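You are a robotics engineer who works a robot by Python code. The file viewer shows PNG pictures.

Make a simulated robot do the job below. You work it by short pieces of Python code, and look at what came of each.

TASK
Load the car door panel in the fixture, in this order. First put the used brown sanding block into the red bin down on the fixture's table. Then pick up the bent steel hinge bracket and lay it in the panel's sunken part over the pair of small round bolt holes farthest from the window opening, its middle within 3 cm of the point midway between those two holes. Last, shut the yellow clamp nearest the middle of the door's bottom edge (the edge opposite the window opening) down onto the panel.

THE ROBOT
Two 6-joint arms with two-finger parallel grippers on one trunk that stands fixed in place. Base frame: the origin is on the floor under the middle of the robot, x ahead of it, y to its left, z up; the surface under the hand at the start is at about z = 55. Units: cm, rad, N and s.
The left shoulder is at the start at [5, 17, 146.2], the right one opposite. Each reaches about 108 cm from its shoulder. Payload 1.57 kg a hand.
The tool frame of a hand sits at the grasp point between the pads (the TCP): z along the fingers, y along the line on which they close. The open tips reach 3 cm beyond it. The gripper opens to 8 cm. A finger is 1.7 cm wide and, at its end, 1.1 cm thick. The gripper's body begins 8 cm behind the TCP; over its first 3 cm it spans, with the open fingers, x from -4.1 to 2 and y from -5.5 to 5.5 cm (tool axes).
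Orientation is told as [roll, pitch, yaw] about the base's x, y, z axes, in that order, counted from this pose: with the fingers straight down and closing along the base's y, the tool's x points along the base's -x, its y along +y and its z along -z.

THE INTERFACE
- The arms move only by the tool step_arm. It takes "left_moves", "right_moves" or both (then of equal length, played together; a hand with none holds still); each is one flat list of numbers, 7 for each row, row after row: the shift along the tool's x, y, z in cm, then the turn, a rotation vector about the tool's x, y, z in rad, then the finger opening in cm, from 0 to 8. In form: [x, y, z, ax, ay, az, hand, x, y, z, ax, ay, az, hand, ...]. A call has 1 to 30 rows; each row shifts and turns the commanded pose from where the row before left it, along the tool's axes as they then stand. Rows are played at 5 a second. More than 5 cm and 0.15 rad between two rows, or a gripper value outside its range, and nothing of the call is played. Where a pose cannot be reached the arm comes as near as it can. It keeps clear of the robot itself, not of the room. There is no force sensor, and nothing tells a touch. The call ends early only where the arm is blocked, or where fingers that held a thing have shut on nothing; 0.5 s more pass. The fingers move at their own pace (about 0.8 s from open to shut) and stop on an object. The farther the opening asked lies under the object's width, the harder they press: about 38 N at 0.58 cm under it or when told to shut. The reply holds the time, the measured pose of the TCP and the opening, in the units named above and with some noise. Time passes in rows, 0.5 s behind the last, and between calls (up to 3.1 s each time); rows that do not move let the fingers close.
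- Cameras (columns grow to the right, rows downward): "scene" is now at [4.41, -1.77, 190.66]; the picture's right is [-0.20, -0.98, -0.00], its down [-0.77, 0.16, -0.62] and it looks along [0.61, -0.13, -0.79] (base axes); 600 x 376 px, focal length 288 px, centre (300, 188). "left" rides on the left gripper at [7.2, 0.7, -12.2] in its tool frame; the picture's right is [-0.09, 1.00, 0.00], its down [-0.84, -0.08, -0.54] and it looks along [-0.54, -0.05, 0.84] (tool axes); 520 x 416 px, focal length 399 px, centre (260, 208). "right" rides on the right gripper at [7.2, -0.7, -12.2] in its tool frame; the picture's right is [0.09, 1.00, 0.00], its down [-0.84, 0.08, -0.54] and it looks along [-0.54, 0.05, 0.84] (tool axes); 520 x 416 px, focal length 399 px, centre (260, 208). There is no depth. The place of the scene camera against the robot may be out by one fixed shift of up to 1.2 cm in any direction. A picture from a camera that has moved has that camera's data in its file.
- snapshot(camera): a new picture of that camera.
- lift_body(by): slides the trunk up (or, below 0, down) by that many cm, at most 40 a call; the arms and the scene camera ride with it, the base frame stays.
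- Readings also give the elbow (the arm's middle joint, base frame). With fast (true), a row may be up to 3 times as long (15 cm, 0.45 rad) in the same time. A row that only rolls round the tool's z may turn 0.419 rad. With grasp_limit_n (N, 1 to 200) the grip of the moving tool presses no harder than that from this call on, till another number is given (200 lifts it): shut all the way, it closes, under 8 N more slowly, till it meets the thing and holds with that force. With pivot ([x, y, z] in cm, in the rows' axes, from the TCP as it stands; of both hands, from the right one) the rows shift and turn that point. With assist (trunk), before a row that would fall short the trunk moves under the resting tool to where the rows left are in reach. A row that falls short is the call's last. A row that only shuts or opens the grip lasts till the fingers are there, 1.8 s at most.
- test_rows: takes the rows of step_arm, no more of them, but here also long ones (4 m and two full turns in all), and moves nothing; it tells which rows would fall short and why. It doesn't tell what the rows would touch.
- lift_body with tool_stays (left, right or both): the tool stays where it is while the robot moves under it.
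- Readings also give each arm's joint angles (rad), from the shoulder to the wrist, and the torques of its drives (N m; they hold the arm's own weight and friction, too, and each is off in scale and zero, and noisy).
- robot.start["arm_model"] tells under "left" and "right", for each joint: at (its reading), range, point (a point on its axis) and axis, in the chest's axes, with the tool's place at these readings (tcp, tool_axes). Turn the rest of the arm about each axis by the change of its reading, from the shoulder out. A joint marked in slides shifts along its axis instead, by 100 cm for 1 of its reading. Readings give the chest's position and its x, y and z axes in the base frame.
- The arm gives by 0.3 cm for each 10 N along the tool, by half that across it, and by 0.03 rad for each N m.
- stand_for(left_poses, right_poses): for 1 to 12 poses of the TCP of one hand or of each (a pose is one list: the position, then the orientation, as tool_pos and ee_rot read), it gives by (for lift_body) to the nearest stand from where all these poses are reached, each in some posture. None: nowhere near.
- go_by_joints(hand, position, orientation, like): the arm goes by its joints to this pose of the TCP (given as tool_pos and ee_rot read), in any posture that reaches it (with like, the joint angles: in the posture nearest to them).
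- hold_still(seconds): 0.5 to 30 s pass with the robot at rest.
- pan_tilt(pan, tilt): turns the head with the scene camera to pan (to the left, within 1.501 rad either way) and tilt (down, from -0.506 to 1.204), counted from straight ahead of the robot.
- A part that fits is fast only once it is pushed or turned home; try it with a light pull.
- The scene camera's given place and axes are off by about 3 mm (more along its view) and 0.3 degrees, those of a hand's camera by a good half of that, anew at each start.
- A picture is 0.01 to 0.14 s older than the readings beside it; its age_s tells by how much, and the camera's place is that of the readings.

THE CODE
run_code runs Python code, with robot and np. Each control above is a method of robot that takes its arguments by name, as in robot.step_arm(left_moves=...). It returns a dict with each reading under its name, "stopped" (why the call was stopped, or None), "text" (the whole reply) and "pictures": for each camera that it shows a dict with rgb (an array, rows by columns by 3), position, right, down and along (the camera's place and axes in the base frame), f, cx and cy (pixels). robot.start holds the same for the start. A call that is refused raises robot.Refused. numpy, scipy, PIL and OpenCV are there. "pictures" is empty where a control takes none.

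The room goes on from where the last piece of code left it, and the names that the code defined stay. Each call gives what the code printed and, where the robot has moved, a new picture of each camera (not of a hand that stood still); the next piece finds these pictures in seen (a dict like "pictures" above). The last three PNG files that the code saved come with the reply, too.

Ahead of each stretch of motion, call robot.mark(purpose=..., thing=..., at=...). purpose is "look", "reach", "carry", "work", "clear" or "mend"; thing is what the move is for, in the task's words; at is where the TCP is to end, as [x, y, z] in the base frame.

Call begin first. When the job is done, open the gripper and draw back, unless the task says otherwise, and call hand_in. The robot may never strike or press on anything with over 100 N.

Request:
begin()

```text
The code runs in /workdir/runs/start0.
clock: 0.0
left_tool_pos: [79.35, 17.01, 124.07]
left_ee_rot: [-0.001, 0.002, 0.001]
left_grip_width: 7.98
left_joint angles: [0.0, 0.0, 0.15, 0.192, 0.0, -1.571, 0.0]
left_joint torques: [0.01, 0.07, -0.09, -0.25, 0.02, -0.03, -0.01]
left_elbow: [69.24, 17.01, 146.06]
right_tool_pos: [61.82, -45.15, 124.05]
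right_ee_rot: [0.001, 0.002, 0.0]
right_grip_width: 7.99
right_joint angles: [0.459, 0.0, 0.106, 0.126, 0.0, -1.571, -0.459]
right_joint torques: [-0.02, 0.01, -0.34, -0.4, -0.02, -0.02, 0.02]
right_elbow: [53.2, -40.67, 146.08]
trunk travel left (down, up): [-96.7, 0.3]
chest position: [0.24, -0.06, 146.17]
chest axes: [[1.0, 0.0, -0.0015], [0.0, 1.0, 0.0004], [0.0015, -0.0004, 1.0]]
head pan, tilt: [-0.206, 0.902]
at 0 s; pictures: scene, right, left
```

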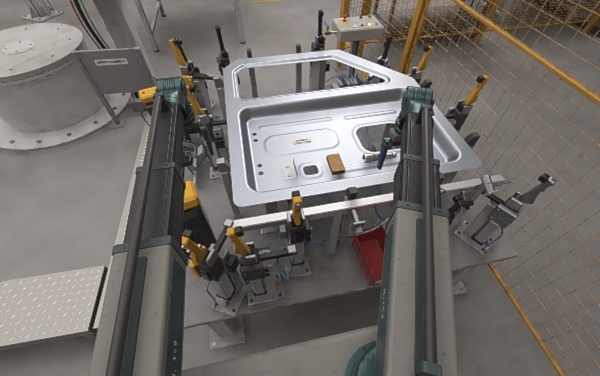

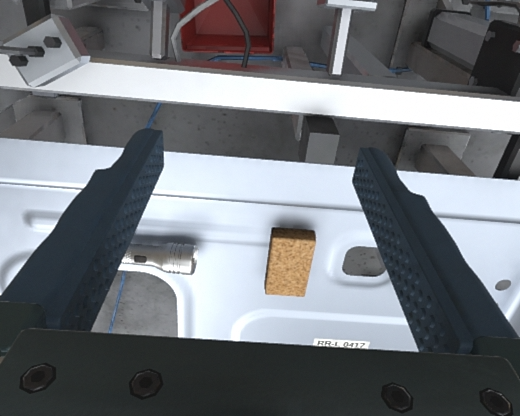

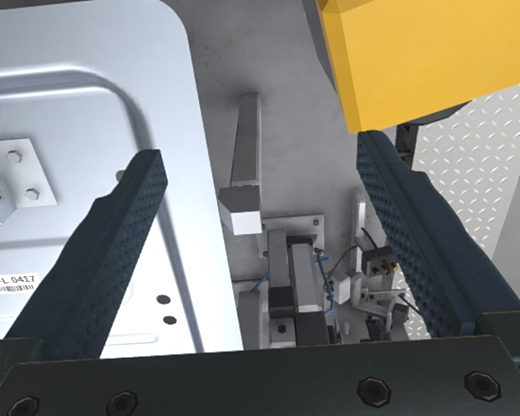

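```python
from PIL import Image
import json
S=robot.start
print(S.keys())
print(S['arm_model'])
for k,p in S['pictures'].items():
    print(k,{a:(np.round(b,4) if a!='rgb' else b.shape) for a,b in p.items()})
def crop(p,box,s,name):
    im=Image.fromarray(p['rgb']).crop(box)
    im=im.resize((im.width*s,im.height*s),Image.LANCZOS); im.save(name)
P0=S['pictures']
crop(P0['scene'],(150,20,560,330),3,'a.png')
crop(P0['scene'],(210,110,410,290),6,'b.png')
crop(P0['left'],(0,0,520,416),2,'c.png')
print([m for m in dir(robot) if not m.startswith('_')])
```

```text
dict_keys(['stopped', 'text', 'clock', 'left_tool_pos', 'left_ee_rot', 'left_grip_width', 'left_joint angles', 'left_joint torques', 'left_elbow', 'right_tool_pos', 'right_ee_rot', 'right_grip_width', 'right_joint angles', 'right_joint torques', 'right_elbow', 'trunk travel left (down, up)', 'chest position', 'chest axes', 'head pan, tilt', 'pictures', 'arm_model'])
{'left': {'at': [0.0, 0.00017, 0.15045, 0.19129, 0.0, -1.57027, 0.0], 'range': [[-1.8675, 1.8675], [0.0, 0.0], [0.0, 0.24435], [0.0, 0.24435], [-2.86234, 2.86234], [-2.00713, 2.00713], [-3.00197, 3.00197]], 'point': [[4.79, 17.06, -10.93], [4.78, 17.06, 0.07], [47.82, 17.06, 0.14], [68.95, 17.07, 0.17], [68.95, 17.07, 0.17], [78.95, 17.07, 0.19], [78.97, 17.06, -6.31]], 'axis': [[-0.0015, 0.0004, 1.0], [0.0, 0.0, 0.0], [1.0, 0.0, 0.0015], [1.0, 0.0, 0.0015], [-1.0, 0.0, -0.0015], [0.0, -1.0, 0.0005], [-0.0021, 0.0005, 1.0]], 'slides': [False, False, True, True, False, False, False], 'tcp': [79.0, 17.05, -21.81], 'tool_axes': [[-1.0, 0.0, -0.0021], [0.0, 1.0, -0.0005], [0.0021, -0.0005, -1.0]]}, 'right': {'at': [0.45972, 0.00017, 0.10629, 0.12636, 0.00017, -1.57045, -0.45972], 'range': [[-1.8675, 1.8675], [0.0, 0.0], [0.0, 0.24435], [0.0, 0.24435], [-2.86234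, 2.86234], [-2.00713, 2.00713], [-3.00197, 3.00197]], 'point': [[4.79, -16.94, -10.91], [4.78, -16.94, 0.09], [39.4, -34.08, 0.15], [52.51, -40.57, 0.17], [52.51, -40.57, 0.17], [61.47, -45.01, 0.19], [61.48, -45.01, -6.31]], 'axis': [[0.0015, -0.0004, -1.0], [0.0, 0.0, 0.0], [0.8962, -0.4438, 0.0016], [0.8962, -0.4438, 0.0016], [0.8962, -0.4438, 0.0016], [-0.4438, -0.8961, -0.0005], [0.002, -0.0004, -1.0]], 'slides': [False, False, True, True, False, False, False], 'tcp': [61.51, -45.02, -21.81], 'tool_axes': [[-1.0, 0.0, -0.002], [0.0, 1.0, -0.0004], [0.002, -0.0004, -1.0]]}}
scene {'position': array([  4.41,  -1.77, 190.66]), 'right': array([-2.042e-01, -9.789e-01, -1.000e-04]), 'down': array([-0.7687,  0.1604, -0.6192]), 'along': array([ 0.6061, -0.1264, -0.7853]), 'f': np.float64(287.8), 'cx': np.float64(300.0), 'cy': np.float64(188.0), 'age_s': np.float64(0.03), 'rgb': (376, 600, 3)}
right {'position': array([ 54.72, -45.76, 136.19]), 'right': array([-9.250e-02,  9.957e-01,  2.000e-04]), 'down': array([0.8375, 0.0777, 0.5409]), 'along': array([ 0.5386,  0.0502, -0.841 ]), 'f': np.float64(399.3), 'cx': np.float64(260.0), 'cy': np.float64(208.0), 'age_s': np.float64(0.039), 'rgb': (416, 520, 3)}
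left {'position': array([ 72.23,  17.64, 136.25]), 'right': array([9.220e-02, 9.957e-01, 9.000e-04]), 'down': array([ 0.8372, -0.078 ,  0.5413]), 'along': array([ 0.5391, -0.0492, -0.8408]), 'f': np.float64(399.3), 'cx': np.float64(260.0), 'cy': np.float64(208.0), 'age_s': np.float64(0.031), 'rgb': (416, 520, 3)}
['Refused', 'start']
at 0 s; pictures: a.png, b.png, c.png
```

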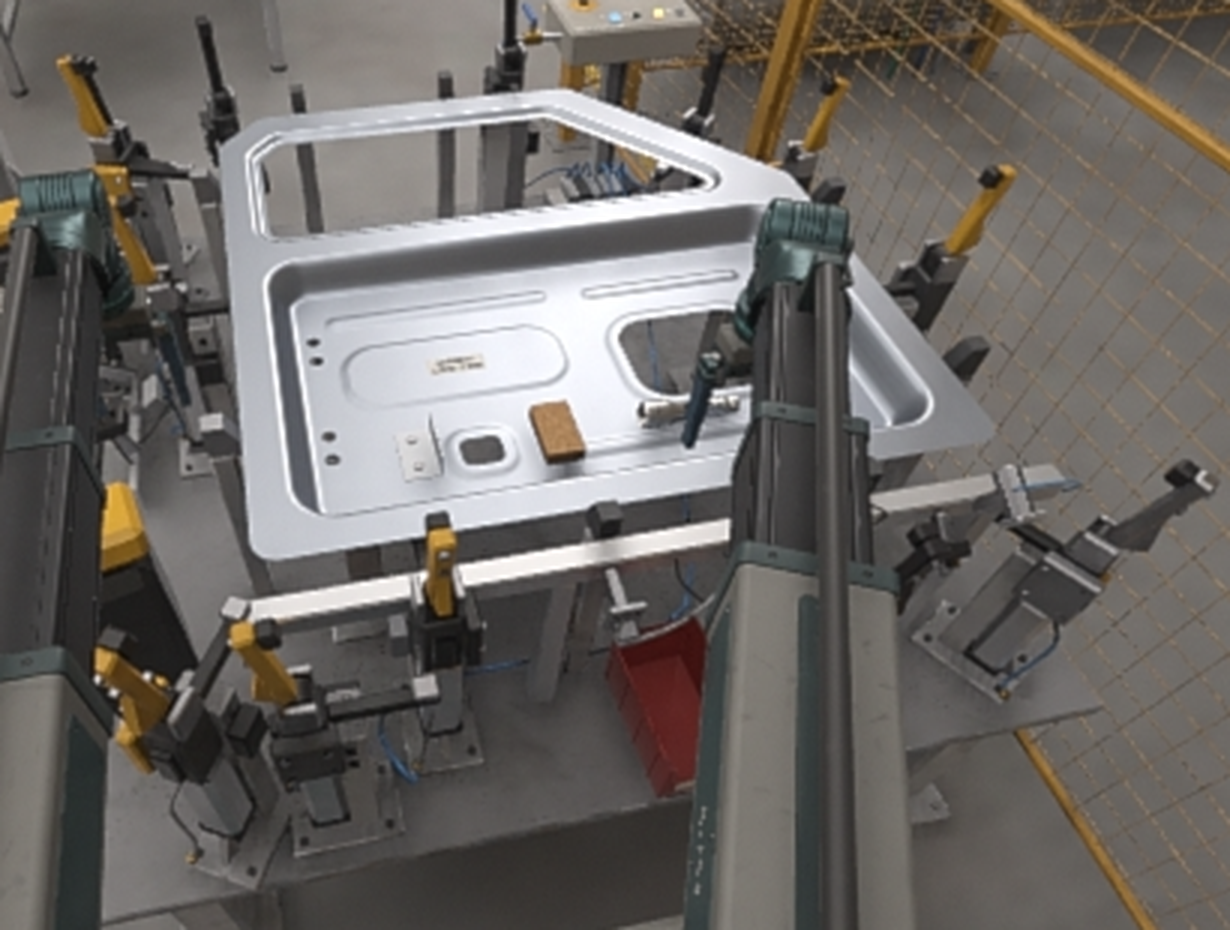

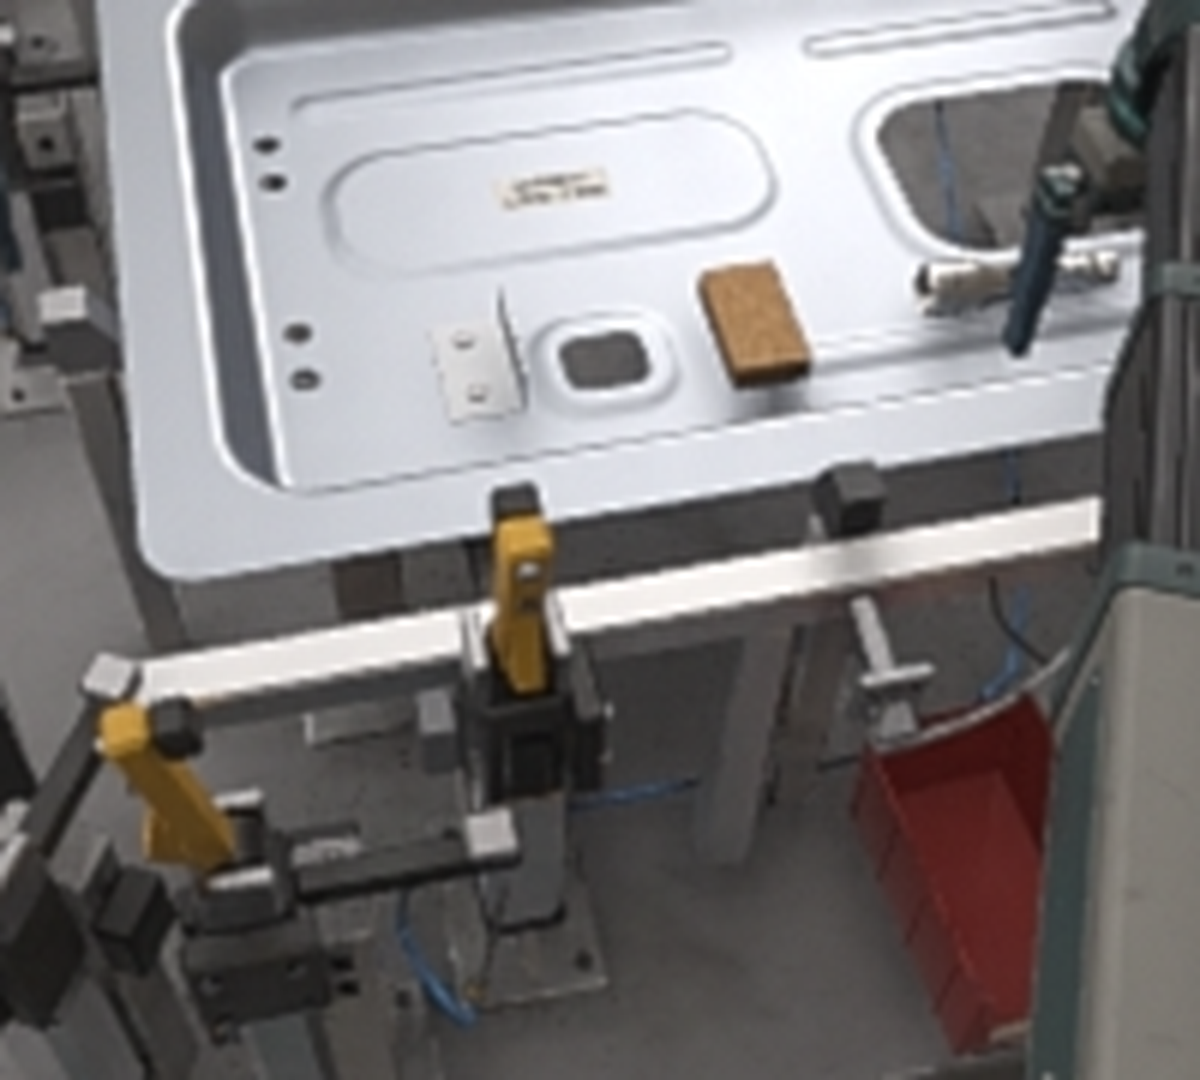

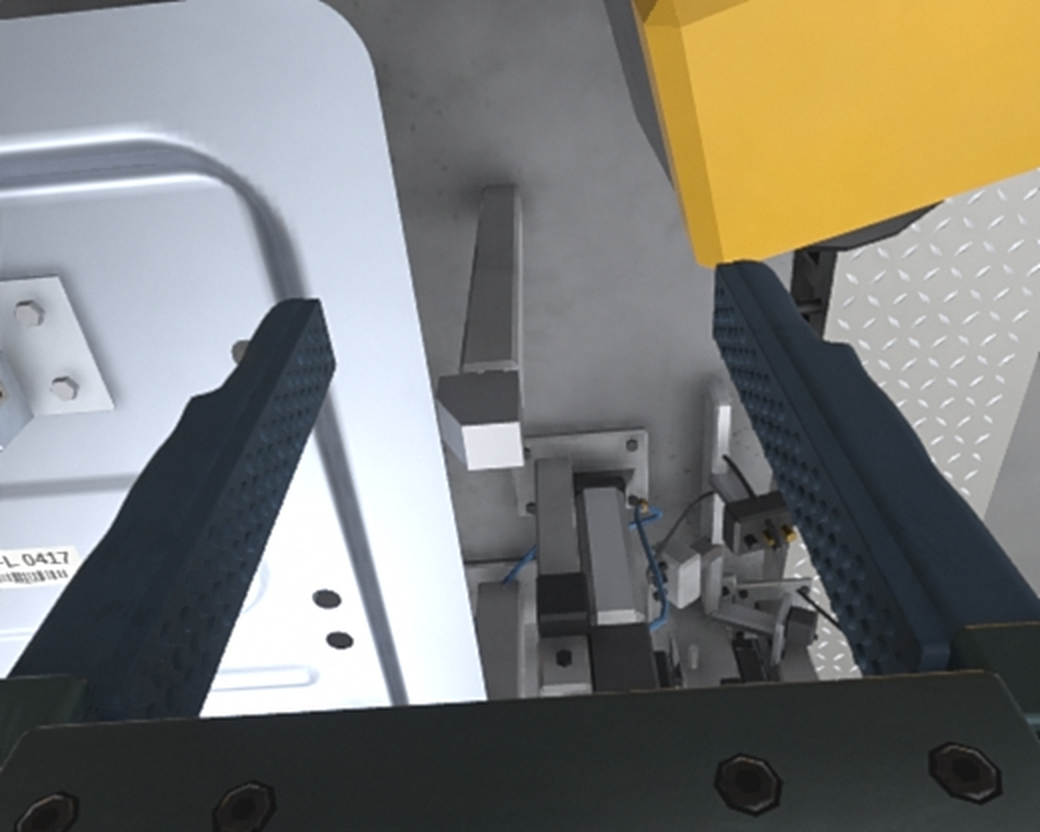

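```python
def ray(p,u,v):
    d=np.array(p['along'])+np.array(p['right'])*(u-p['cx'])/p['f']+np.array(p['down'])*(v-p['cy'])/p['f']
    return np.array(p['position'],float),d/np.linalg.norm(d)
def tri(*obs):
    A=np.zeros((3,3));b=np.zeros(3);R=[]
    for p,u,v in obs:
        o,d=ray(p,u,v);M=np.eye(3)-np.outer(d,d);A+=M;b+=M@o;R.append((o,M))
    x=np.linalg.solve(A,b)
    return np.round(x,2),np.round([np.linalg.norm(M@(x-o)) for o,M in R],2)
def onz(p,u,v,z):
    o,d=ray(p,u,v);return np.round(o+d*(z-o[2])/d[2],2)
def proj(p,X):
    d=np.array(X,float)-p['position'];w=d@p['along']
    return np.array([p['cx']+p['f']*(d@p['right'])/w,p['cy']+p['f']*(d@p['down'])/w])
from PIL import ImageDraw
def crop(p,box,s,name,pts=(),grid=10,gain=1):
    rgb=p['rgb']
    if gain!=1: rgb=(255*(rgb/255.)**(1/gain)).astype(np.uint8)
    im=Image.fromarray(rgb).crop(box)
    im=im.resize((im.width*s,im.height*s),Image.BICUBIC);d=ImageDraw.Draw(im)
    for u in range((box[0]+grid-1)//grid*grid,box[2],grid):
        x=(u-box[0])*s;d.line([x,0,x,8],fill=(255,0,0));d.text((x+2,8),str(u),fill=(255,0,0))
    for v in range((box[1]+grid-1)//grid*grid,box[3],grid):
        y=(v-box[1])*s;d.line([0,y,8,y],fill=(255,0,0));d.text((10,y-4),str(v),fill=(255,0,0))
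    for X in pts:
        u,v=proj(p,X);x=(u-box[0])*s;y=(v-box[1])*s
        d.ellipse([x-3,y-3,x+3,y+3],outline=(0,255,0))
    im.save(name)
def avg(cam,n=6):
    ps=[robot.snapshot(camera=cam)['pictures'][cam] for _ in range(n)]
    q=dict(ps[-1]);q['rgb']=np.mean([p['rgb'] for p in ps],0).round().astype(np.uint8)
    for k in('position','right','down','along'): q[k]=np.mean([p[k] for p in ps],0)
    return q
s0=avg('scene');r0=avg('right');l0=avg('left')
crop(r0,(0,0,520,416),2,'a.png',grid=20)
crop(s0,(240,125,360,195),10,'b.png')
crop(s0,(260,180,410,300),8,'c.png',gain=1.3)
print(s0['position'],r0['position'])
```

```text
[  4.41  -1.77 190.66] [ 54.72 -45.76 136.19]
at 0 s; pictures: a.png, b.png, c.png
```

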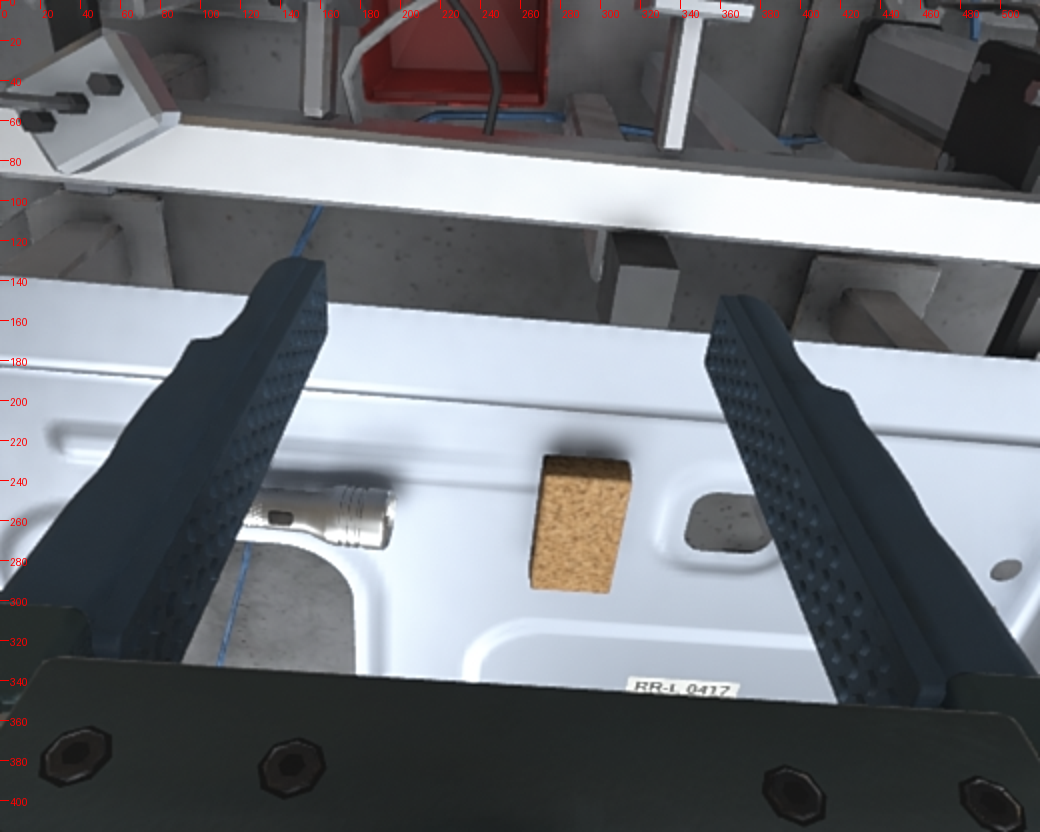

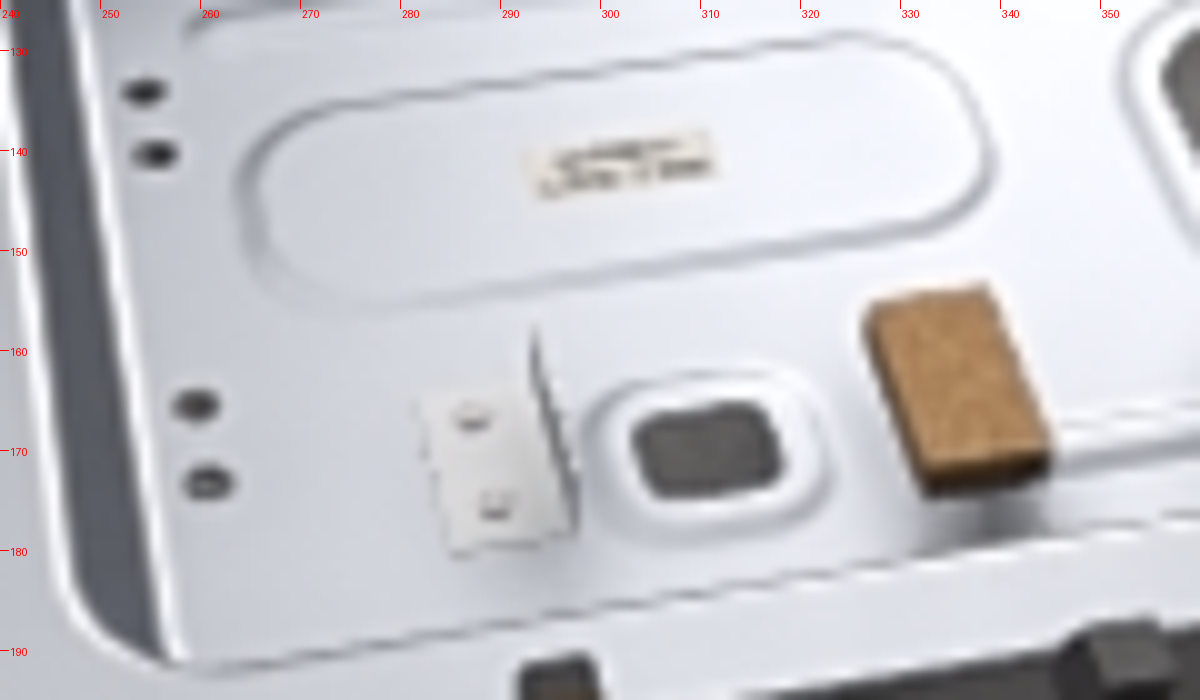

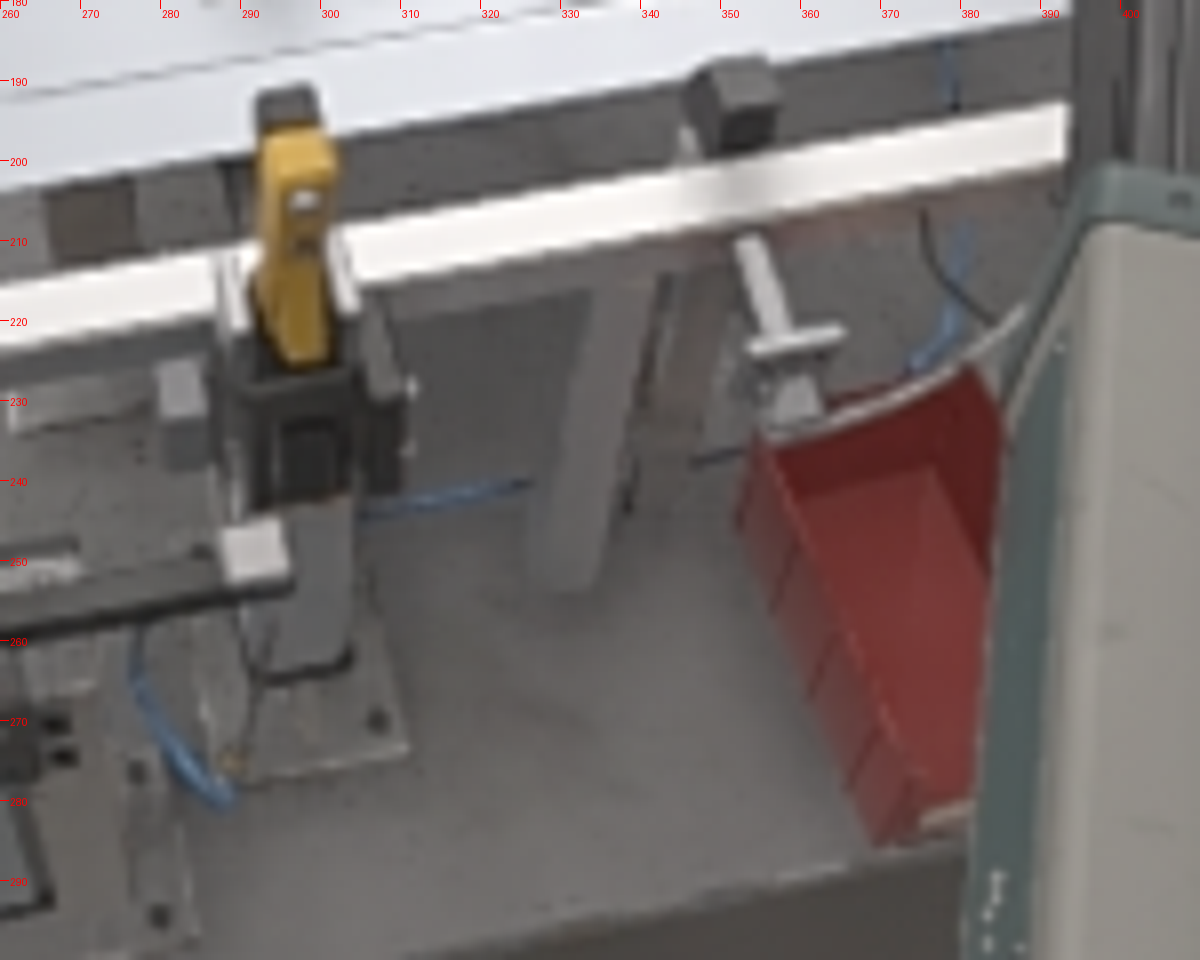

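```python
for n,a,b in [('blkFL',(327.3,155.2),(304.5,296)),('FR',(338.7,153.5),(265.5,293.5)),('NR',(345.0,169.8),(271.5,236.5)),('NL',(332.5,172),(315.5,239.5)),
 ('NLbot',(332.5,175),(314.5,230)),('NRbot',(344.7,173),(272,227.5)),('hole2',(259.6,165.5),(503,285)),
 ('bin far left rim',(354,234),(273,53)),('bin far right rim',(381,225.5),(182,51)),('bin far right floor',(376.5,238),(195,34)),('T end',(353.5,209.5),(336,75)),('T bar R',(365.5,221.3),(328,2)),('T bar L',(353.5,223.5),(376,6))]:
    print(n,tri((s0,*a),(r0,*b)))
for n,a,b in [('h3',(255.5,140.3),(163.5,299.3)),('h4',(254.5,134.2),(170,320)),('bolt far',(287.2,166.6),(32,194)),('bolt near',(289.5,175.4),(14,157)),('br FL',(281.5,164.5),(57,204.5)),('br NL',(285,180.3),(30,138.5))]:
    print(n,tri((s0,*a),(l0,*b)))
crop(l0,(0,110,160,250),6,'a.png')
crop(s0,(120,30,260,200),6,'b.png',gain=1.3)
crop(s0,(160,170,320,330),6,'c.png',gain=1.3)
```

```text
blkFL (array([ 98.31, -34.78,  91.6 ]), array([0.32, 0.32]))
FR (array([ 98.9 , -40.74,  91.  ]), array([0.34, 0.34]))
NR (array([ 88.87, -40.93,  89.82]), array([0.23, 0.23]))
NL (array([ 88.39, -34.65,  90.32]), array([0.27, 0.27]))
NLbot (array([ 87.95, -34.67,  88.64]), array([0.25, 0.25]))
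NRbot (array([ 88.48, -40.86,  88.04]), array([0.27, 0.27]))
hole2 (array([97.71, -2.06, 89.42]), array([1.59, 1.59]))
bin far left rim (array([ 68.91, -42.44,  63.33]), array([0.51, 0.51]))
bin far right rim (array([ 70.49, -57.9 ,  63.06]), array([0.01, 0.01]))
bin far right floor (array([ 69.31, -57.22,  52.35]), array([0.16, 0.16]))
T end (array([ 64.93, -36.71,  92.42]), array([0.19, 0.19]))
T bar R (array([ 57.98, -39.09,  93.53]), array([0.26, 0.26]))
T bar L (array([ 58.  , -34.3 ,  93.31]), array([0.13, 0.13]))
h3 (array([117.53,  -2.06,  90.04]), array([0.24, 0.24]))
h4 (array([122.31,  -2.04,  90.07]), array([0.26, 0.26]))
bolt far (array([ 96.24, -14.86,  90.27]), array([0.43, 0.43]))
bolt near (array([ 90.83, -15.  ,  90.09]), array([0.49, 0.49]))
br FL (array([ 98.43, -12.46,  89.87]), array([0.38, 0.38]))
br NL (array([ 88.94, -12.54,  89.29]), array([0.44, 0.44]))
at 0 s; pictures: a.png, b.png, c.png
```

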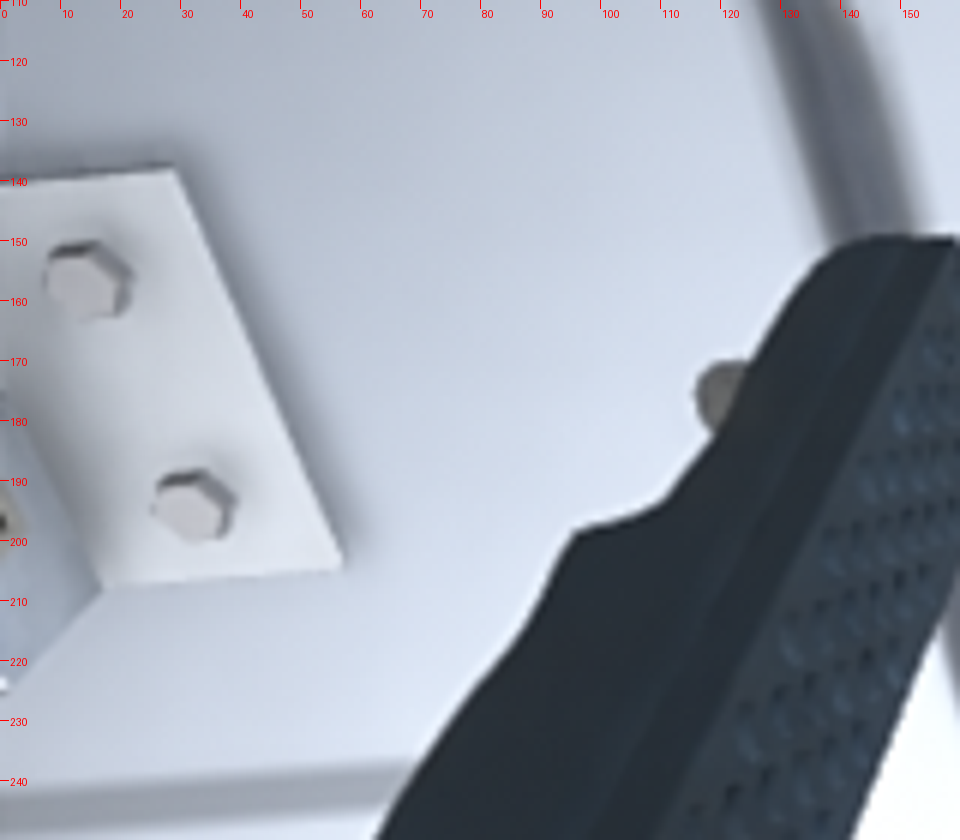

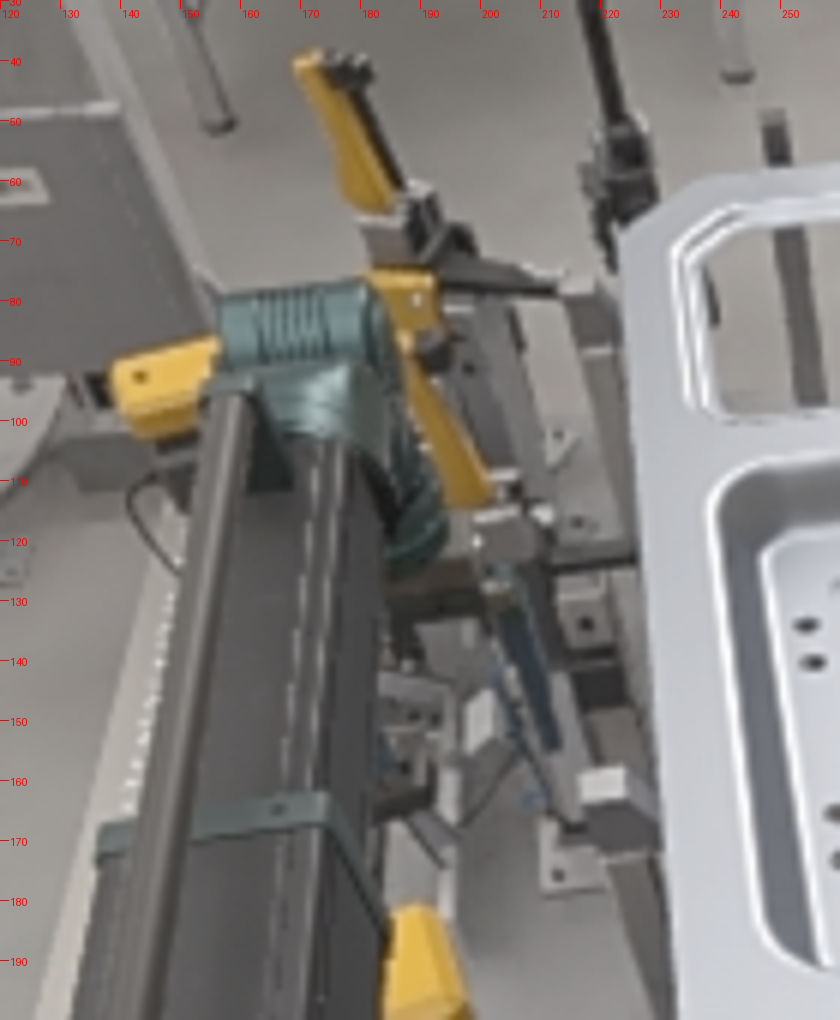

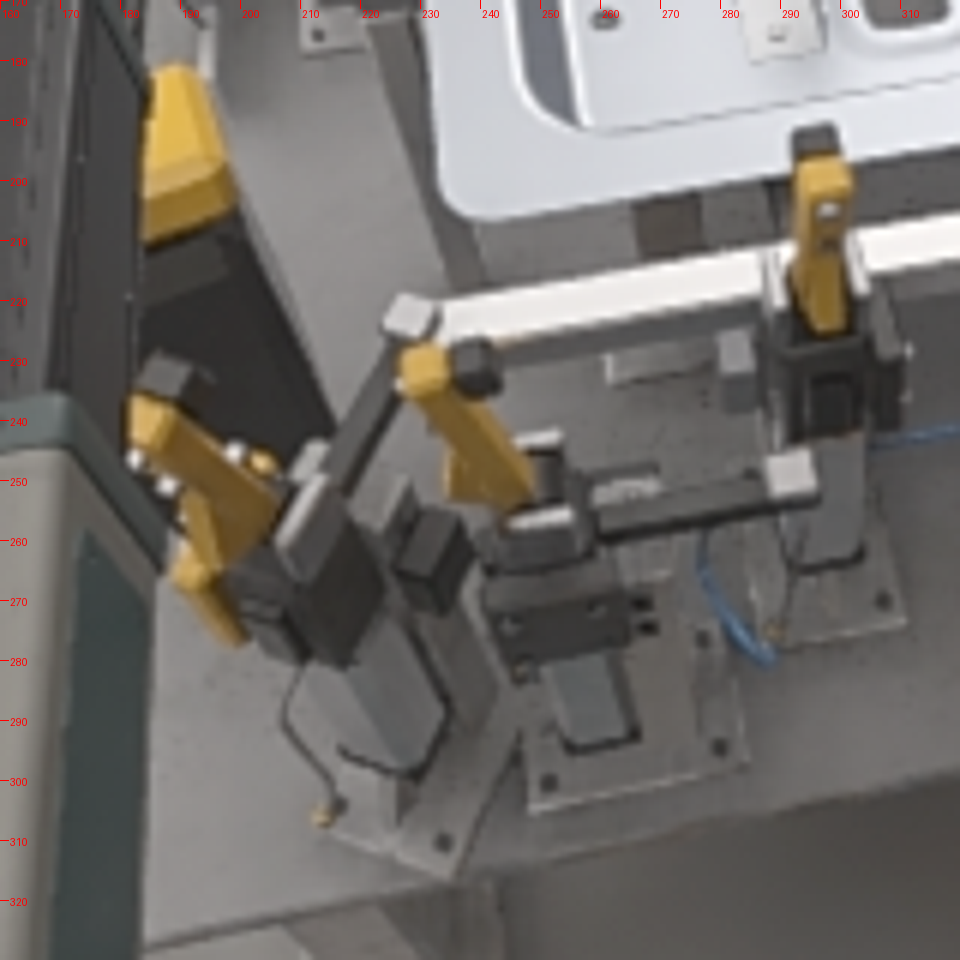

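```python
print('plate corner',tri((s0,209.7,178.8),(l0,324,215)))
print('plate bolt',tri((s0,213,175.7),(l0,316,222)))
print('post top',tri((s0,216.5,158.5),(l0,261.5,233)),tri((s0,225,157.5),(l0,234.5,235)))
print('yellow',tri((s0,191.5,181),(l0,349,132)))
for n,uv in [('colR',(304,262.5)),('colL',(293,265.5)),('plate NR',(311,273.5)),('plate NL',(287,278.5)),('col2 L',(254.5,295)),('col2 R',(266.5,293)),('col3',(229,300)),('col3b',(235,289)),('bin NL',(369,285.5)),('bin FL',(352,246)),('table edge',(320,299)),('table edge',(184,328)),('table corner',(517,257))]:
    print(n,onz(s0,*uv,55))
for z in (95,100,105,110,115,120):
    print(z,'clamp tip',onz(s0,297,198.5,z),'clamp2',onz(s0,230.5,230,z),'clamp3',onz(s0,185,238,z),'body top',onz(s0,297,229,z))
for z in (95,97,99):
    print(z,'corner',onz(s0,234,207,z),onz(s0,482,166,z),onz(r0,260,159,z),onz(l0,20,5,z),onz(l0,210,150,z),onz(s0,229,150,z))
crop(s0,(380,130,570,280),6,'a.png',gain=1.3)
crop(s0,(80,60,240,376),3,'b.png',gain=1.5,grid=20)
crop(s0,(340,70,500,376),3,'c.png',gain=1.5,grid=20)
```

```text
plate corner (array([126.69,  28.6 ,  56.25]), array([0.53, 0.53]))
plate bolt (array([127.8 ,  26.44,  57.33]), array([0.44, 0.44]))
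post top (array([98.43, 15.7 , 99.95]), array([0.47, 0.47])) (array([99.46, 12.34, 98.68]), array([0.32, 0.32]))
yellow (array([87.77, 25.77, 99.29]), array([0.79, 0.79]))
colR [ 62.41 -15.9   55.  ]
colL [ 61.99 -10.23  55.  ]
plate NR [ 56.19 -18.03  55.  ]
plate NL [56.13 -6.16 55.  ]
col2 L [51.51  9.99 55.  ]
col2 R [51.29  4.41 55.  ]
col3 [51.65 21.7  55.  ]
col3b [56.16 18.66 55.  ]
bin NL [ 44.86 -43.59  55.  ]
bin FL [ 66.16 -42.16  55.  ]
table edge [ 43.54 -19.33  55.  ]
table edge [43.68 41.46 55.  ]
table corner [  43.32 -121.77   55.  ]
95 clamp tip [ 73.11 -14.84  95.  ] clamp2 [63.76 12.8  95.  ] clamp3 [63.78 29.58 95.  ] body top [ 59.03 -11.99  95.  ]
100 clamp tip [ 69.52 -14.15 100.  ] clamp2 [ 60.65  12.04 100.  ] clamp3 [ 60.68  27.94 100.  ] body top [ 56.17 -11.46 100.  ]
105 clamp tip [ 65.93 -13.47 105.  ] clamp2 [ 57.55  11.28 105.  ] clamp3 [ 57.58  26.3  105.  ] body top [ 53.32 -10.92 105.  ]
110 clamp tip [ 62.34 -12.79 110.  ] clamp2 [ 54.45  10.52 110.  ] clamp3 [ 54.47  24.67 110.  ] body top [ 50.46 -10.39 110.  ]
115 clamp tip [ 58.75 -12.1  115.  ] clamp2 [ 51.35   9.76 115.  ] clamp3 [ 51.37  23.03 115.  ] body top [ 47.61  -9.86 115.  ]
120 clamp tip [ 55.15 -11.42 120.  ] clamp2 [ 48.25   8.99 120.  ] clamp3 [ 48.27  21.39 120.  ] body top [ 44.75  -9.32 120.  ]
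95 corner [74.14 10.81 95.  ] [ 73.85 -99.98  95.  ] [ 74.5  -43.91  95.  ] [74.37 -4.82 95.  ] [90.44 10.35 95.  ] [107.47  11.    95.  ]
97 corner [72.68 10.55 97.  ] [ 72.4  -97.93  97.  ] [ 73.54 -44.    97.  ] [74.27 -3.73 97.  ] [89.56 10.7  97.  ] [105.32  10.73  97.  ]
99 corner [71.22 10.29 99.  ] [ 70.94 -95.87  99.  ] [ 72.58 -44.09  99.  ] [74.17 -2.64 99.  ] [88.67 11.06 99.  ] [103.16  10.47  99.  ]
at 0 s; pictures: a.png, b.png, c.png
```

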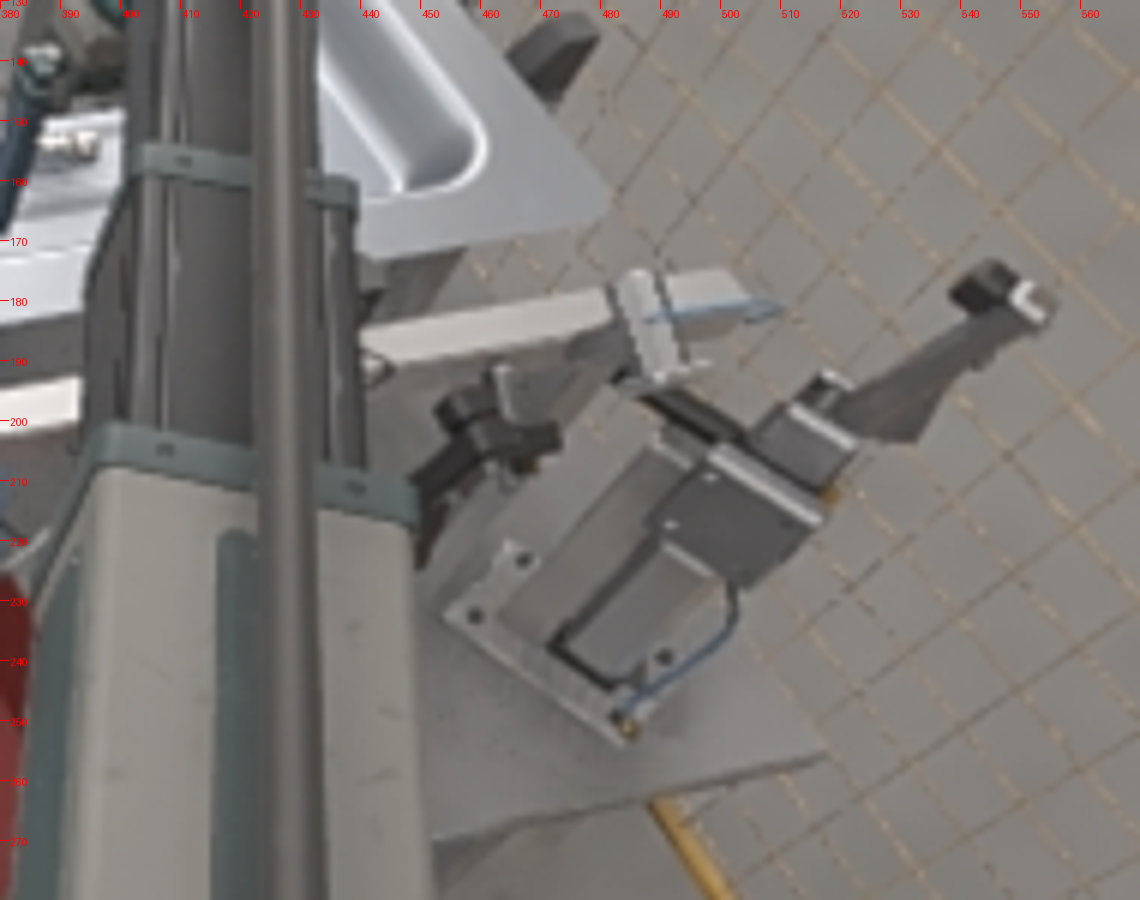

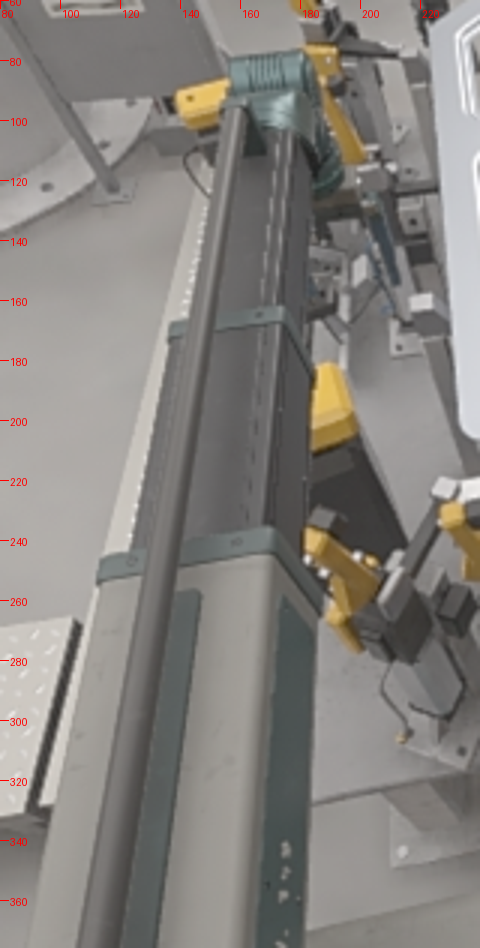

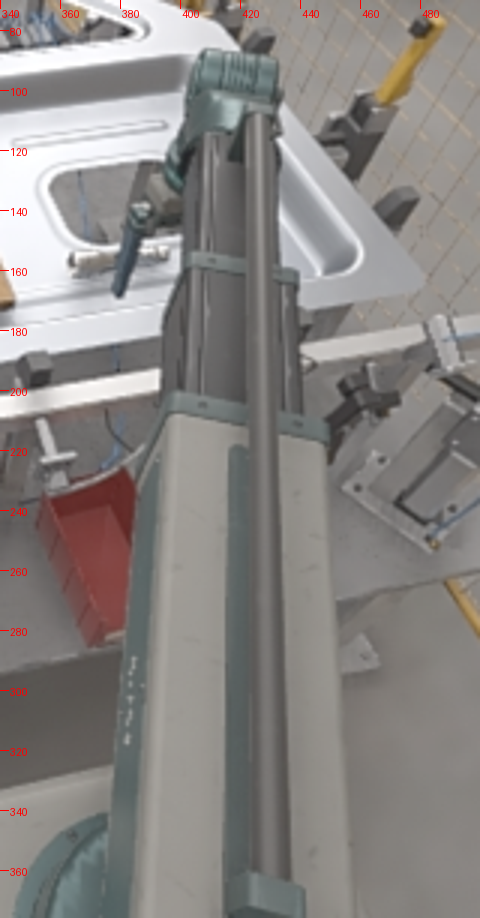

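```python
shR=np.array([5.03,-17.0]);shL=np.array([5.03,17.0])
def loc(P,sh,a):
    d=P[:2]-sh;return np.round([d@[np.cos(a),np.sin(a)],d@[-np.sin(a),np.cos(a)],P[2]-146.2],1)
for z in (148,150,151,152,153,154):
    print(z,'R outer',loc(onz(s0,396,202,z),shR,-.459),loc(onz(s0,449.5,211,z),shR,-.459),'R mid',loc(onz(s0,402,154.5,z),shR,-.459),loc(onz(s0,439.5,160,z),shR,-.459),'L',loc(onz(s0,171,236,z),shL,0),loc(onz(s0,112,245,z),shL,0))
for z in (136,138,139,140,141,142,144):
    print(z,'R outer bottom',loc(onz(s0,385.5,229,z),shR,-.459),'R mid bot',loc(onz(s0,394,175,z),shR,-.459),'L',loc(onz(s0,187,262,z),shL,0),'Lmid',loc(onz(s0,184,184,z),shL,0))
for p in ([93.6,-37.7,91,0,0,0],[93.6,-37.7,91,0,-0.15,0],[93.6,-37.7,91,0,0.15,0],[52,-50,62,0,0,0]):
    print(p,robot.stand_for(right_poses=[p]))
print(robot.test_rows(right_moves=[0,0,3,0,0,0,8]*10))
print(robot.test_rows(right_moves=[0,0,3,0,0,0,8]*10,left_moves=[0,0,3,0,0,0,8]*10))
```

```text
148 R outer [26.5  4.1  1.8] [26.9 -5.2  1.8] R mid [39.1  3.5  1.8] [39.5 -4.   1.8] L [26.7 -2.5  1.8] [27.   6.8  1.8]
150 R outer [24.9  4.5  3.8] [25.3 -4.3  3.8] R mid [37.   4.   3.8] [37.3 -3.2  3.8] L [25.4 -3.2  3.8] [25.7  5.6  3.8]
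151 R outer [24.1  4.8  4.8] [24.5 -3.9  4.8] R mid [35.9  4.2  4.8] [36.2 -2.7  4.8] L [24.8 -3.6  4.8] [25.   5.   4.8]
152 R outer [23.3  5.   5.8] [23.7 -3.5  5.8] R mid [34.8  4.4  5.8] [35.1 -2.3  5.8] L [24.2 -4.   5.8] [24.4  4.4  5.8]
153 R outer [22.5  5.2  6.8] [22.9 -3.   6.8] R mid [33.7  4.7  6.8] [34.  -1.9  6.8] L [23.5 -4.4  6.8] [23.7  3.8  6.8]
154 R outer [21.7  5.4  7.8] [22.1 -2.6  7.8] R mid [32.6  4.9  7.8] [32.9 -1.5  7.8] L [22.9 -4.8  7.8] [23.1  3.2  7.8]
136 R outer bottom [ 28.1   3.3 -10.2] R mid bot [ 44.3   2.4 -10.2] L [ 27.7  -1.4 -10.2] Lmid [ 48.6  -0.1 -10.2]
138 R outer bottom [26.8  3.7 -8.2] R mid bot [42.4  2.8 -8.2] L [26.6 -2.1 -8.2] Lmid [46.8 -0.7 -8.2]
139 R outer bottom [26.1  3.9 -7.2] R mid bot [41.5  3.  -7.2] L [26.1 -2.4 -7.2] Lmid [45.9 -1.1 -7.2]
140 R outer bottom [25.5  4.1 -6.2] R mid bot [40.6  3.2 -6.2] L [25.6 -2.7 -6.2] Lmid [45.  -1.4 -6.2]
141 R outer bottom [24.8  4.3 -5.2] R mid bot [39.6  3.4 -5.2] L [25.1 -3.  -5.2] Lmid [44.1 -1.8 -5.2]
142 R outer bottom [24.2  4.4 -4.2] R mid bot [38.7  3.6 -4.2] L [24.5 -3.4 -4.2] Lmid [43.2 -2.1 -4.2]
144 R outer bottom [22.9  4.8 -2.2] R mid bot [36.8  4.  -2.2] L [23.5 -4.  -2.2] Lmid [41.4 -2.8 -2.2]
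[93.6, -37.7, 91, 0, 0, 0] {'stopped': None, 'text': 'by: None', 'by': None, 'pictures': {}}
[93.6, -37.7, 91, 0, -0.15, 0] {'stopped': None, 'text': 'by: None', 'by': None, 'pictures': {}}
[93.6, -37.7, 91, 0, 0.15, 0] {'stopped': None, 'text': 'by: None', 'by': None, 'pictures': {}}
[52, -50, 62, 0, 0, 0] {'stopped': None, 'text': 'by: None', 'by': None, 'pictures': {}}
{'stopped': None, 'text': "right hand would fall short: row 1, 2, 3, 4, 5, 6, 7, 8, 9, 10 (row 1: the arm can't take that pose from this posture; short by 3.0 cm and 0.0 rad; the last pose is in reach with the trunk moved by -30.0 cm; with assist the robot looks for a place from which the rows are in reach)", 'right hand would fall short': "row 1, 2, 3, 4, 5, 6, 7, 8, 9, 10 (row 1: the arm can't take that pose from this posture; short by 3.0 cm and 0.0 rad; the last pose is in reach with the trunk moved by -30.0 cm; with assist the robot looks for a place from which the rows are in reach)", 'pictures': {}}
{'stopped': None, 'text': "left hand would fall short: row 1, 2, 3, 4, 5, 6, 7, 8, 9, 10 (row 1: the arm can't take that pose from this posture; short by 3.0 cm and 0.0 rad; the last pose is in reach with the trunk moved by -30.0 cm; with assist the robot looks for a place from which the rows are in reach)\nright hand would fall short: row 1, 2, 3, 4, 5, 6, 7, 8, 9, 10 (row 1: the arm can't take that pose from this posture; short by 3.0 cm and 0.0 rad; the last pose is in reach with the trunk moved by -30.0 cm; with assist the robot looks for a place from which the rows are in reach)", 'left hand would fall short': "row 1, 2, 3, 4, 5, 6, 7, 8, 9, 10 (row 1: the arm can't take that pose from this posture; short by 3.0 cm and 0.0 rad; the last pose is in reach with the trunk moved by -30.0 cm; with assist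 the robot looks for a place from which the rows are in reach)", 'right hand would fall short': "row 1, 2, 3, 4, 5, 6, 7, 8, 9, 10 (row 1: the arm can't take that pose from this posture; short by 3.0 cm and 0.0 rad; the last pose is in reach with the trunk moved by -30.0 cm; with assist the robot looks for a place from which the rows are in reach)", 'pictures': {}}
at 0 s; pictures: scene
```

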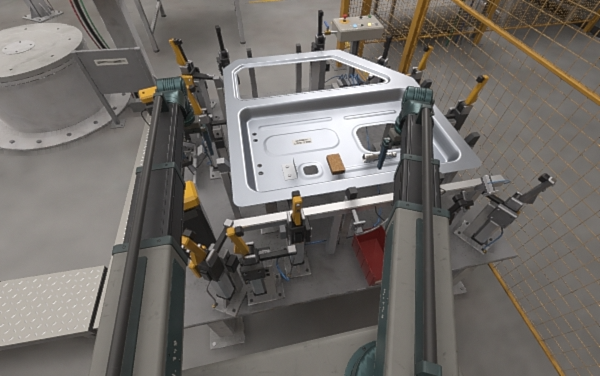

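```python
from scipy.spatial.transform import Rotation as Ro, Slerp
R0=np.diag([-1.,1,-1]);L=22.0
def Rof(e): return Ro.from_euler('xyz',e).as_matrix()@R0
last=dict(S)
def upd(r):
    for k,v in r.items():
        if k!='pictures': last[k]=v
    return r
def pose(h): return np.array(last[h+'_tool_pos'],float),np.array(last[h+'_ee_rot'],float)
SH={'left':shL,'right':shR}
def wrist(h):
    p,e=pose(h);return p-L*Rof(e)[:,2]
def tcp(w,e): return np.array(w)+L*Rof(e)[:,2]
def rows_from(h,poses,start=None):
    p,e=start if start else pose(h);R=Rof(e);out=[]
    for q,f,g in poses:
        Q=Rof(f);d=R.T@(np.array(q)-p);rv=Ro.from_matrix(R.T@Q).as_rotvec()
        assert np.linalg.norm(d)<=5 and np.linalg.norm(rv)<=.15,(d,rv)
        out+=[*map(float,d),*map(float,rv),float(g)];p=np.array(q);R=Q
    return out
def ease(n,a=.25):
    t=(np.arange(n)+.5)/n;v=np.minimum(1,np.minimum(t,1-t)/a);return np.cumsum(v)/v.sum()
def line(h,xy,e1,g1,n,g0=None,polar=False,ss=None):
    # level move of the wrist so that the TCP ends over xy with orientation e1
    w0=wrist(h);_,e0=pose(h);e1=np.array(e1,float)
    w1=np.array([*(np.array(xy)-L*Rof(e1)[:2,2]),w0[2]]);g0=g1 if g0 is None else g0
    out=[]
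    for s in (ease(n) if ss is None else ss):
        w=w0+(w1-w0)*s
        if polar:
            a,b=w0[:2]-SH[h],w1[:2]-SH[h]
            r=np.linalg.norm(a)*(1-s)+np.linalg.norm(b)*s;t=np.arctan2(a[1],a[0])*(1-s)+np.arctan2(b[1],b[0])*s
            w[:2]=SH[h]+r*np.array([np.cos(t),np.sin(t)])
        e=e0+(e1-e0)*s;out.append((tcp(w,e),e,g0+(g1-g0)*s))
    return out
def show(r):
    print(r['text'])
lp=line('left',shL+42*np.array([np.cos(1.05),np.sin(1.05)]),[0,0,1.05],8,20,polar=True)
rp=line('right',[80,-39.5],[0,-0.03,0],8,20)
lm,rm=rows_from('left',lp),rows_from('right',rp)
t=robot.test_rows(left_moves=lm,right_moves=rm);print(t['text'])
if 'fall short' not in t['text']:
    robot.mark(purpose='reach',thing='used brown sanding block',at=[93.6,-37.8,92])
    r=upd(robot.step_arm(left_moves=lm,right_moves=rm));show(r)
```

```text
Traceback (most recent call last):
  File "code6", line 41, in <module>
    lm,rm=rows_from('left',lp),rows_from('right',rp)
          ~~~~~~~~~^^^^^^^^^^^
  File "code6", line 19, in rows_from
    assert np.linalg.norm(d)<=5 and np.linalg.norm(rv)<=.15,(d,rv)
           ^^^^^^^^^^^^^^^^^^^^^^^^^^^^^^^^^^^^^^^^^^^^^^^^
AssertionError: (array([ 2.31467519e+00,  4.67138662e+00, -2.91595161e-05]), array([ 4.52537916e-05, -1.89225535e-04, -6.99331148e-02]))
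at 0 s; pictures: none, as the robot has not moved
```

```python
lp=line('left',shL+42*np.array([np.cos(1.0),np.sin(1.0)]),[0,0,1.0],8,24,polar=True)
rp=line('right',[80,-39.5],[0,-0.03,0],8,24)
lm,rm=rows_from('left',lp),rows_from('right',rp)
t=robot.test_rows(left_moves=lm,right_moves=rm);print(t['text'])
if 'would fall short' not in t['text'] or 'row ' not in t['text']:
    robot.mark(purpose='reach',thing='used brown sanding block',at=[93.6,-37.8,92])
    r=upd(robot.step_arm(left_moves=lm,right_moves=rm));show(r)
```

```text
every row is in reach
clock: 5.3
left_tool_pos: [32.95, 52.34, 124.0]
left_ee_rot: [0.0, -0.006, 0.908]
left_grip_width: 7.98
left_joint angles: [0.906, 0.0, 0.007, 0.042, 0.0, -1.564, 0.002]
left_joint torques: [0.33, 0.07, 0.22, 0.2, 0.0, -0.02, -0.06]
left_elbow: [26.48, 44.03, 146.15]
left hand out of reach, approached as far as the arm can: row 20 (row 20: joint 3 at its end (1 is at the shoulder); short by 1.2 cm and 0.017 rad)
right_tool_pos: [78.71, -39.83, 124.1]
right_ee_rot: [0.001, -0.027, 0.0]
right_grip_width: 7.99
right_joint angles: [0.304, 0.0, 0.173, 0.192, 0.01, -1.545, -0.304]
right_joint torques: [0.01, 0.04, -0.07, -0.28, -0.01, 0.01, 0.02]
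right_elbow: [68.34, -36.83, 146.5]
left joints allow a turn about the tool's z of: [2.967, -2.967]
right joints allow a turn about the tool's z of: [3.316, -2.618]
trunk travel left (down, up): [-96.7, 0.3]
chest position: [0.14, -0.03, 146.11]
chest axes: [[1.0, 0.0, -0.0011], [0.0, 1.0, -0.0001], [0.0011, 0.0001, 1.0]]
head pan, tilt: [-0.206, 0.902]
at 5 s; pictures: scene, right, left
```

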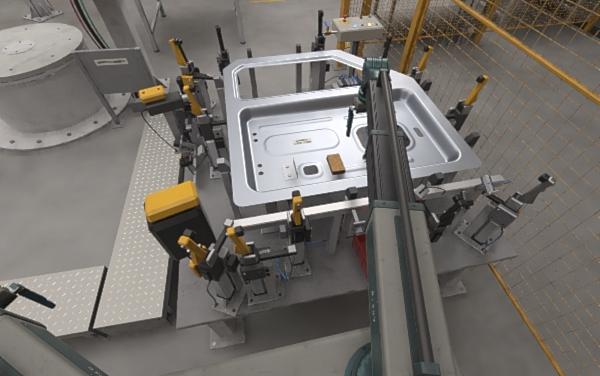

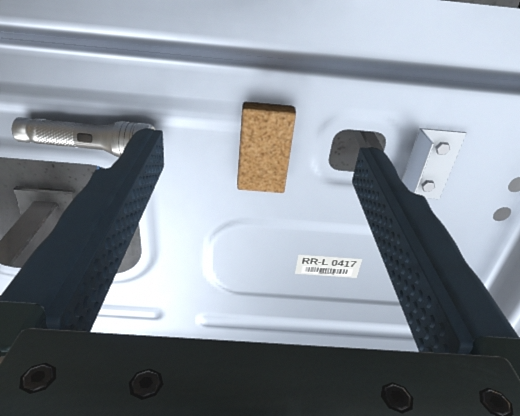

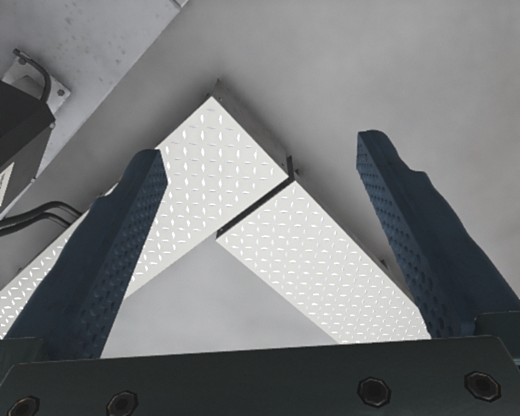

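```python
s1=avg('scene');r1=avg('right');l1=avg('left',2)
crop(r1,(220,85,320,205),8,'a.png')
crop(r0,(245,205,345,325),8,'b.png')
crop(s1,(410,140,560,280),7,'c.png',gain=1.4)
```

```text
at 5 s; pictures: a.png, b.png, c.png
```

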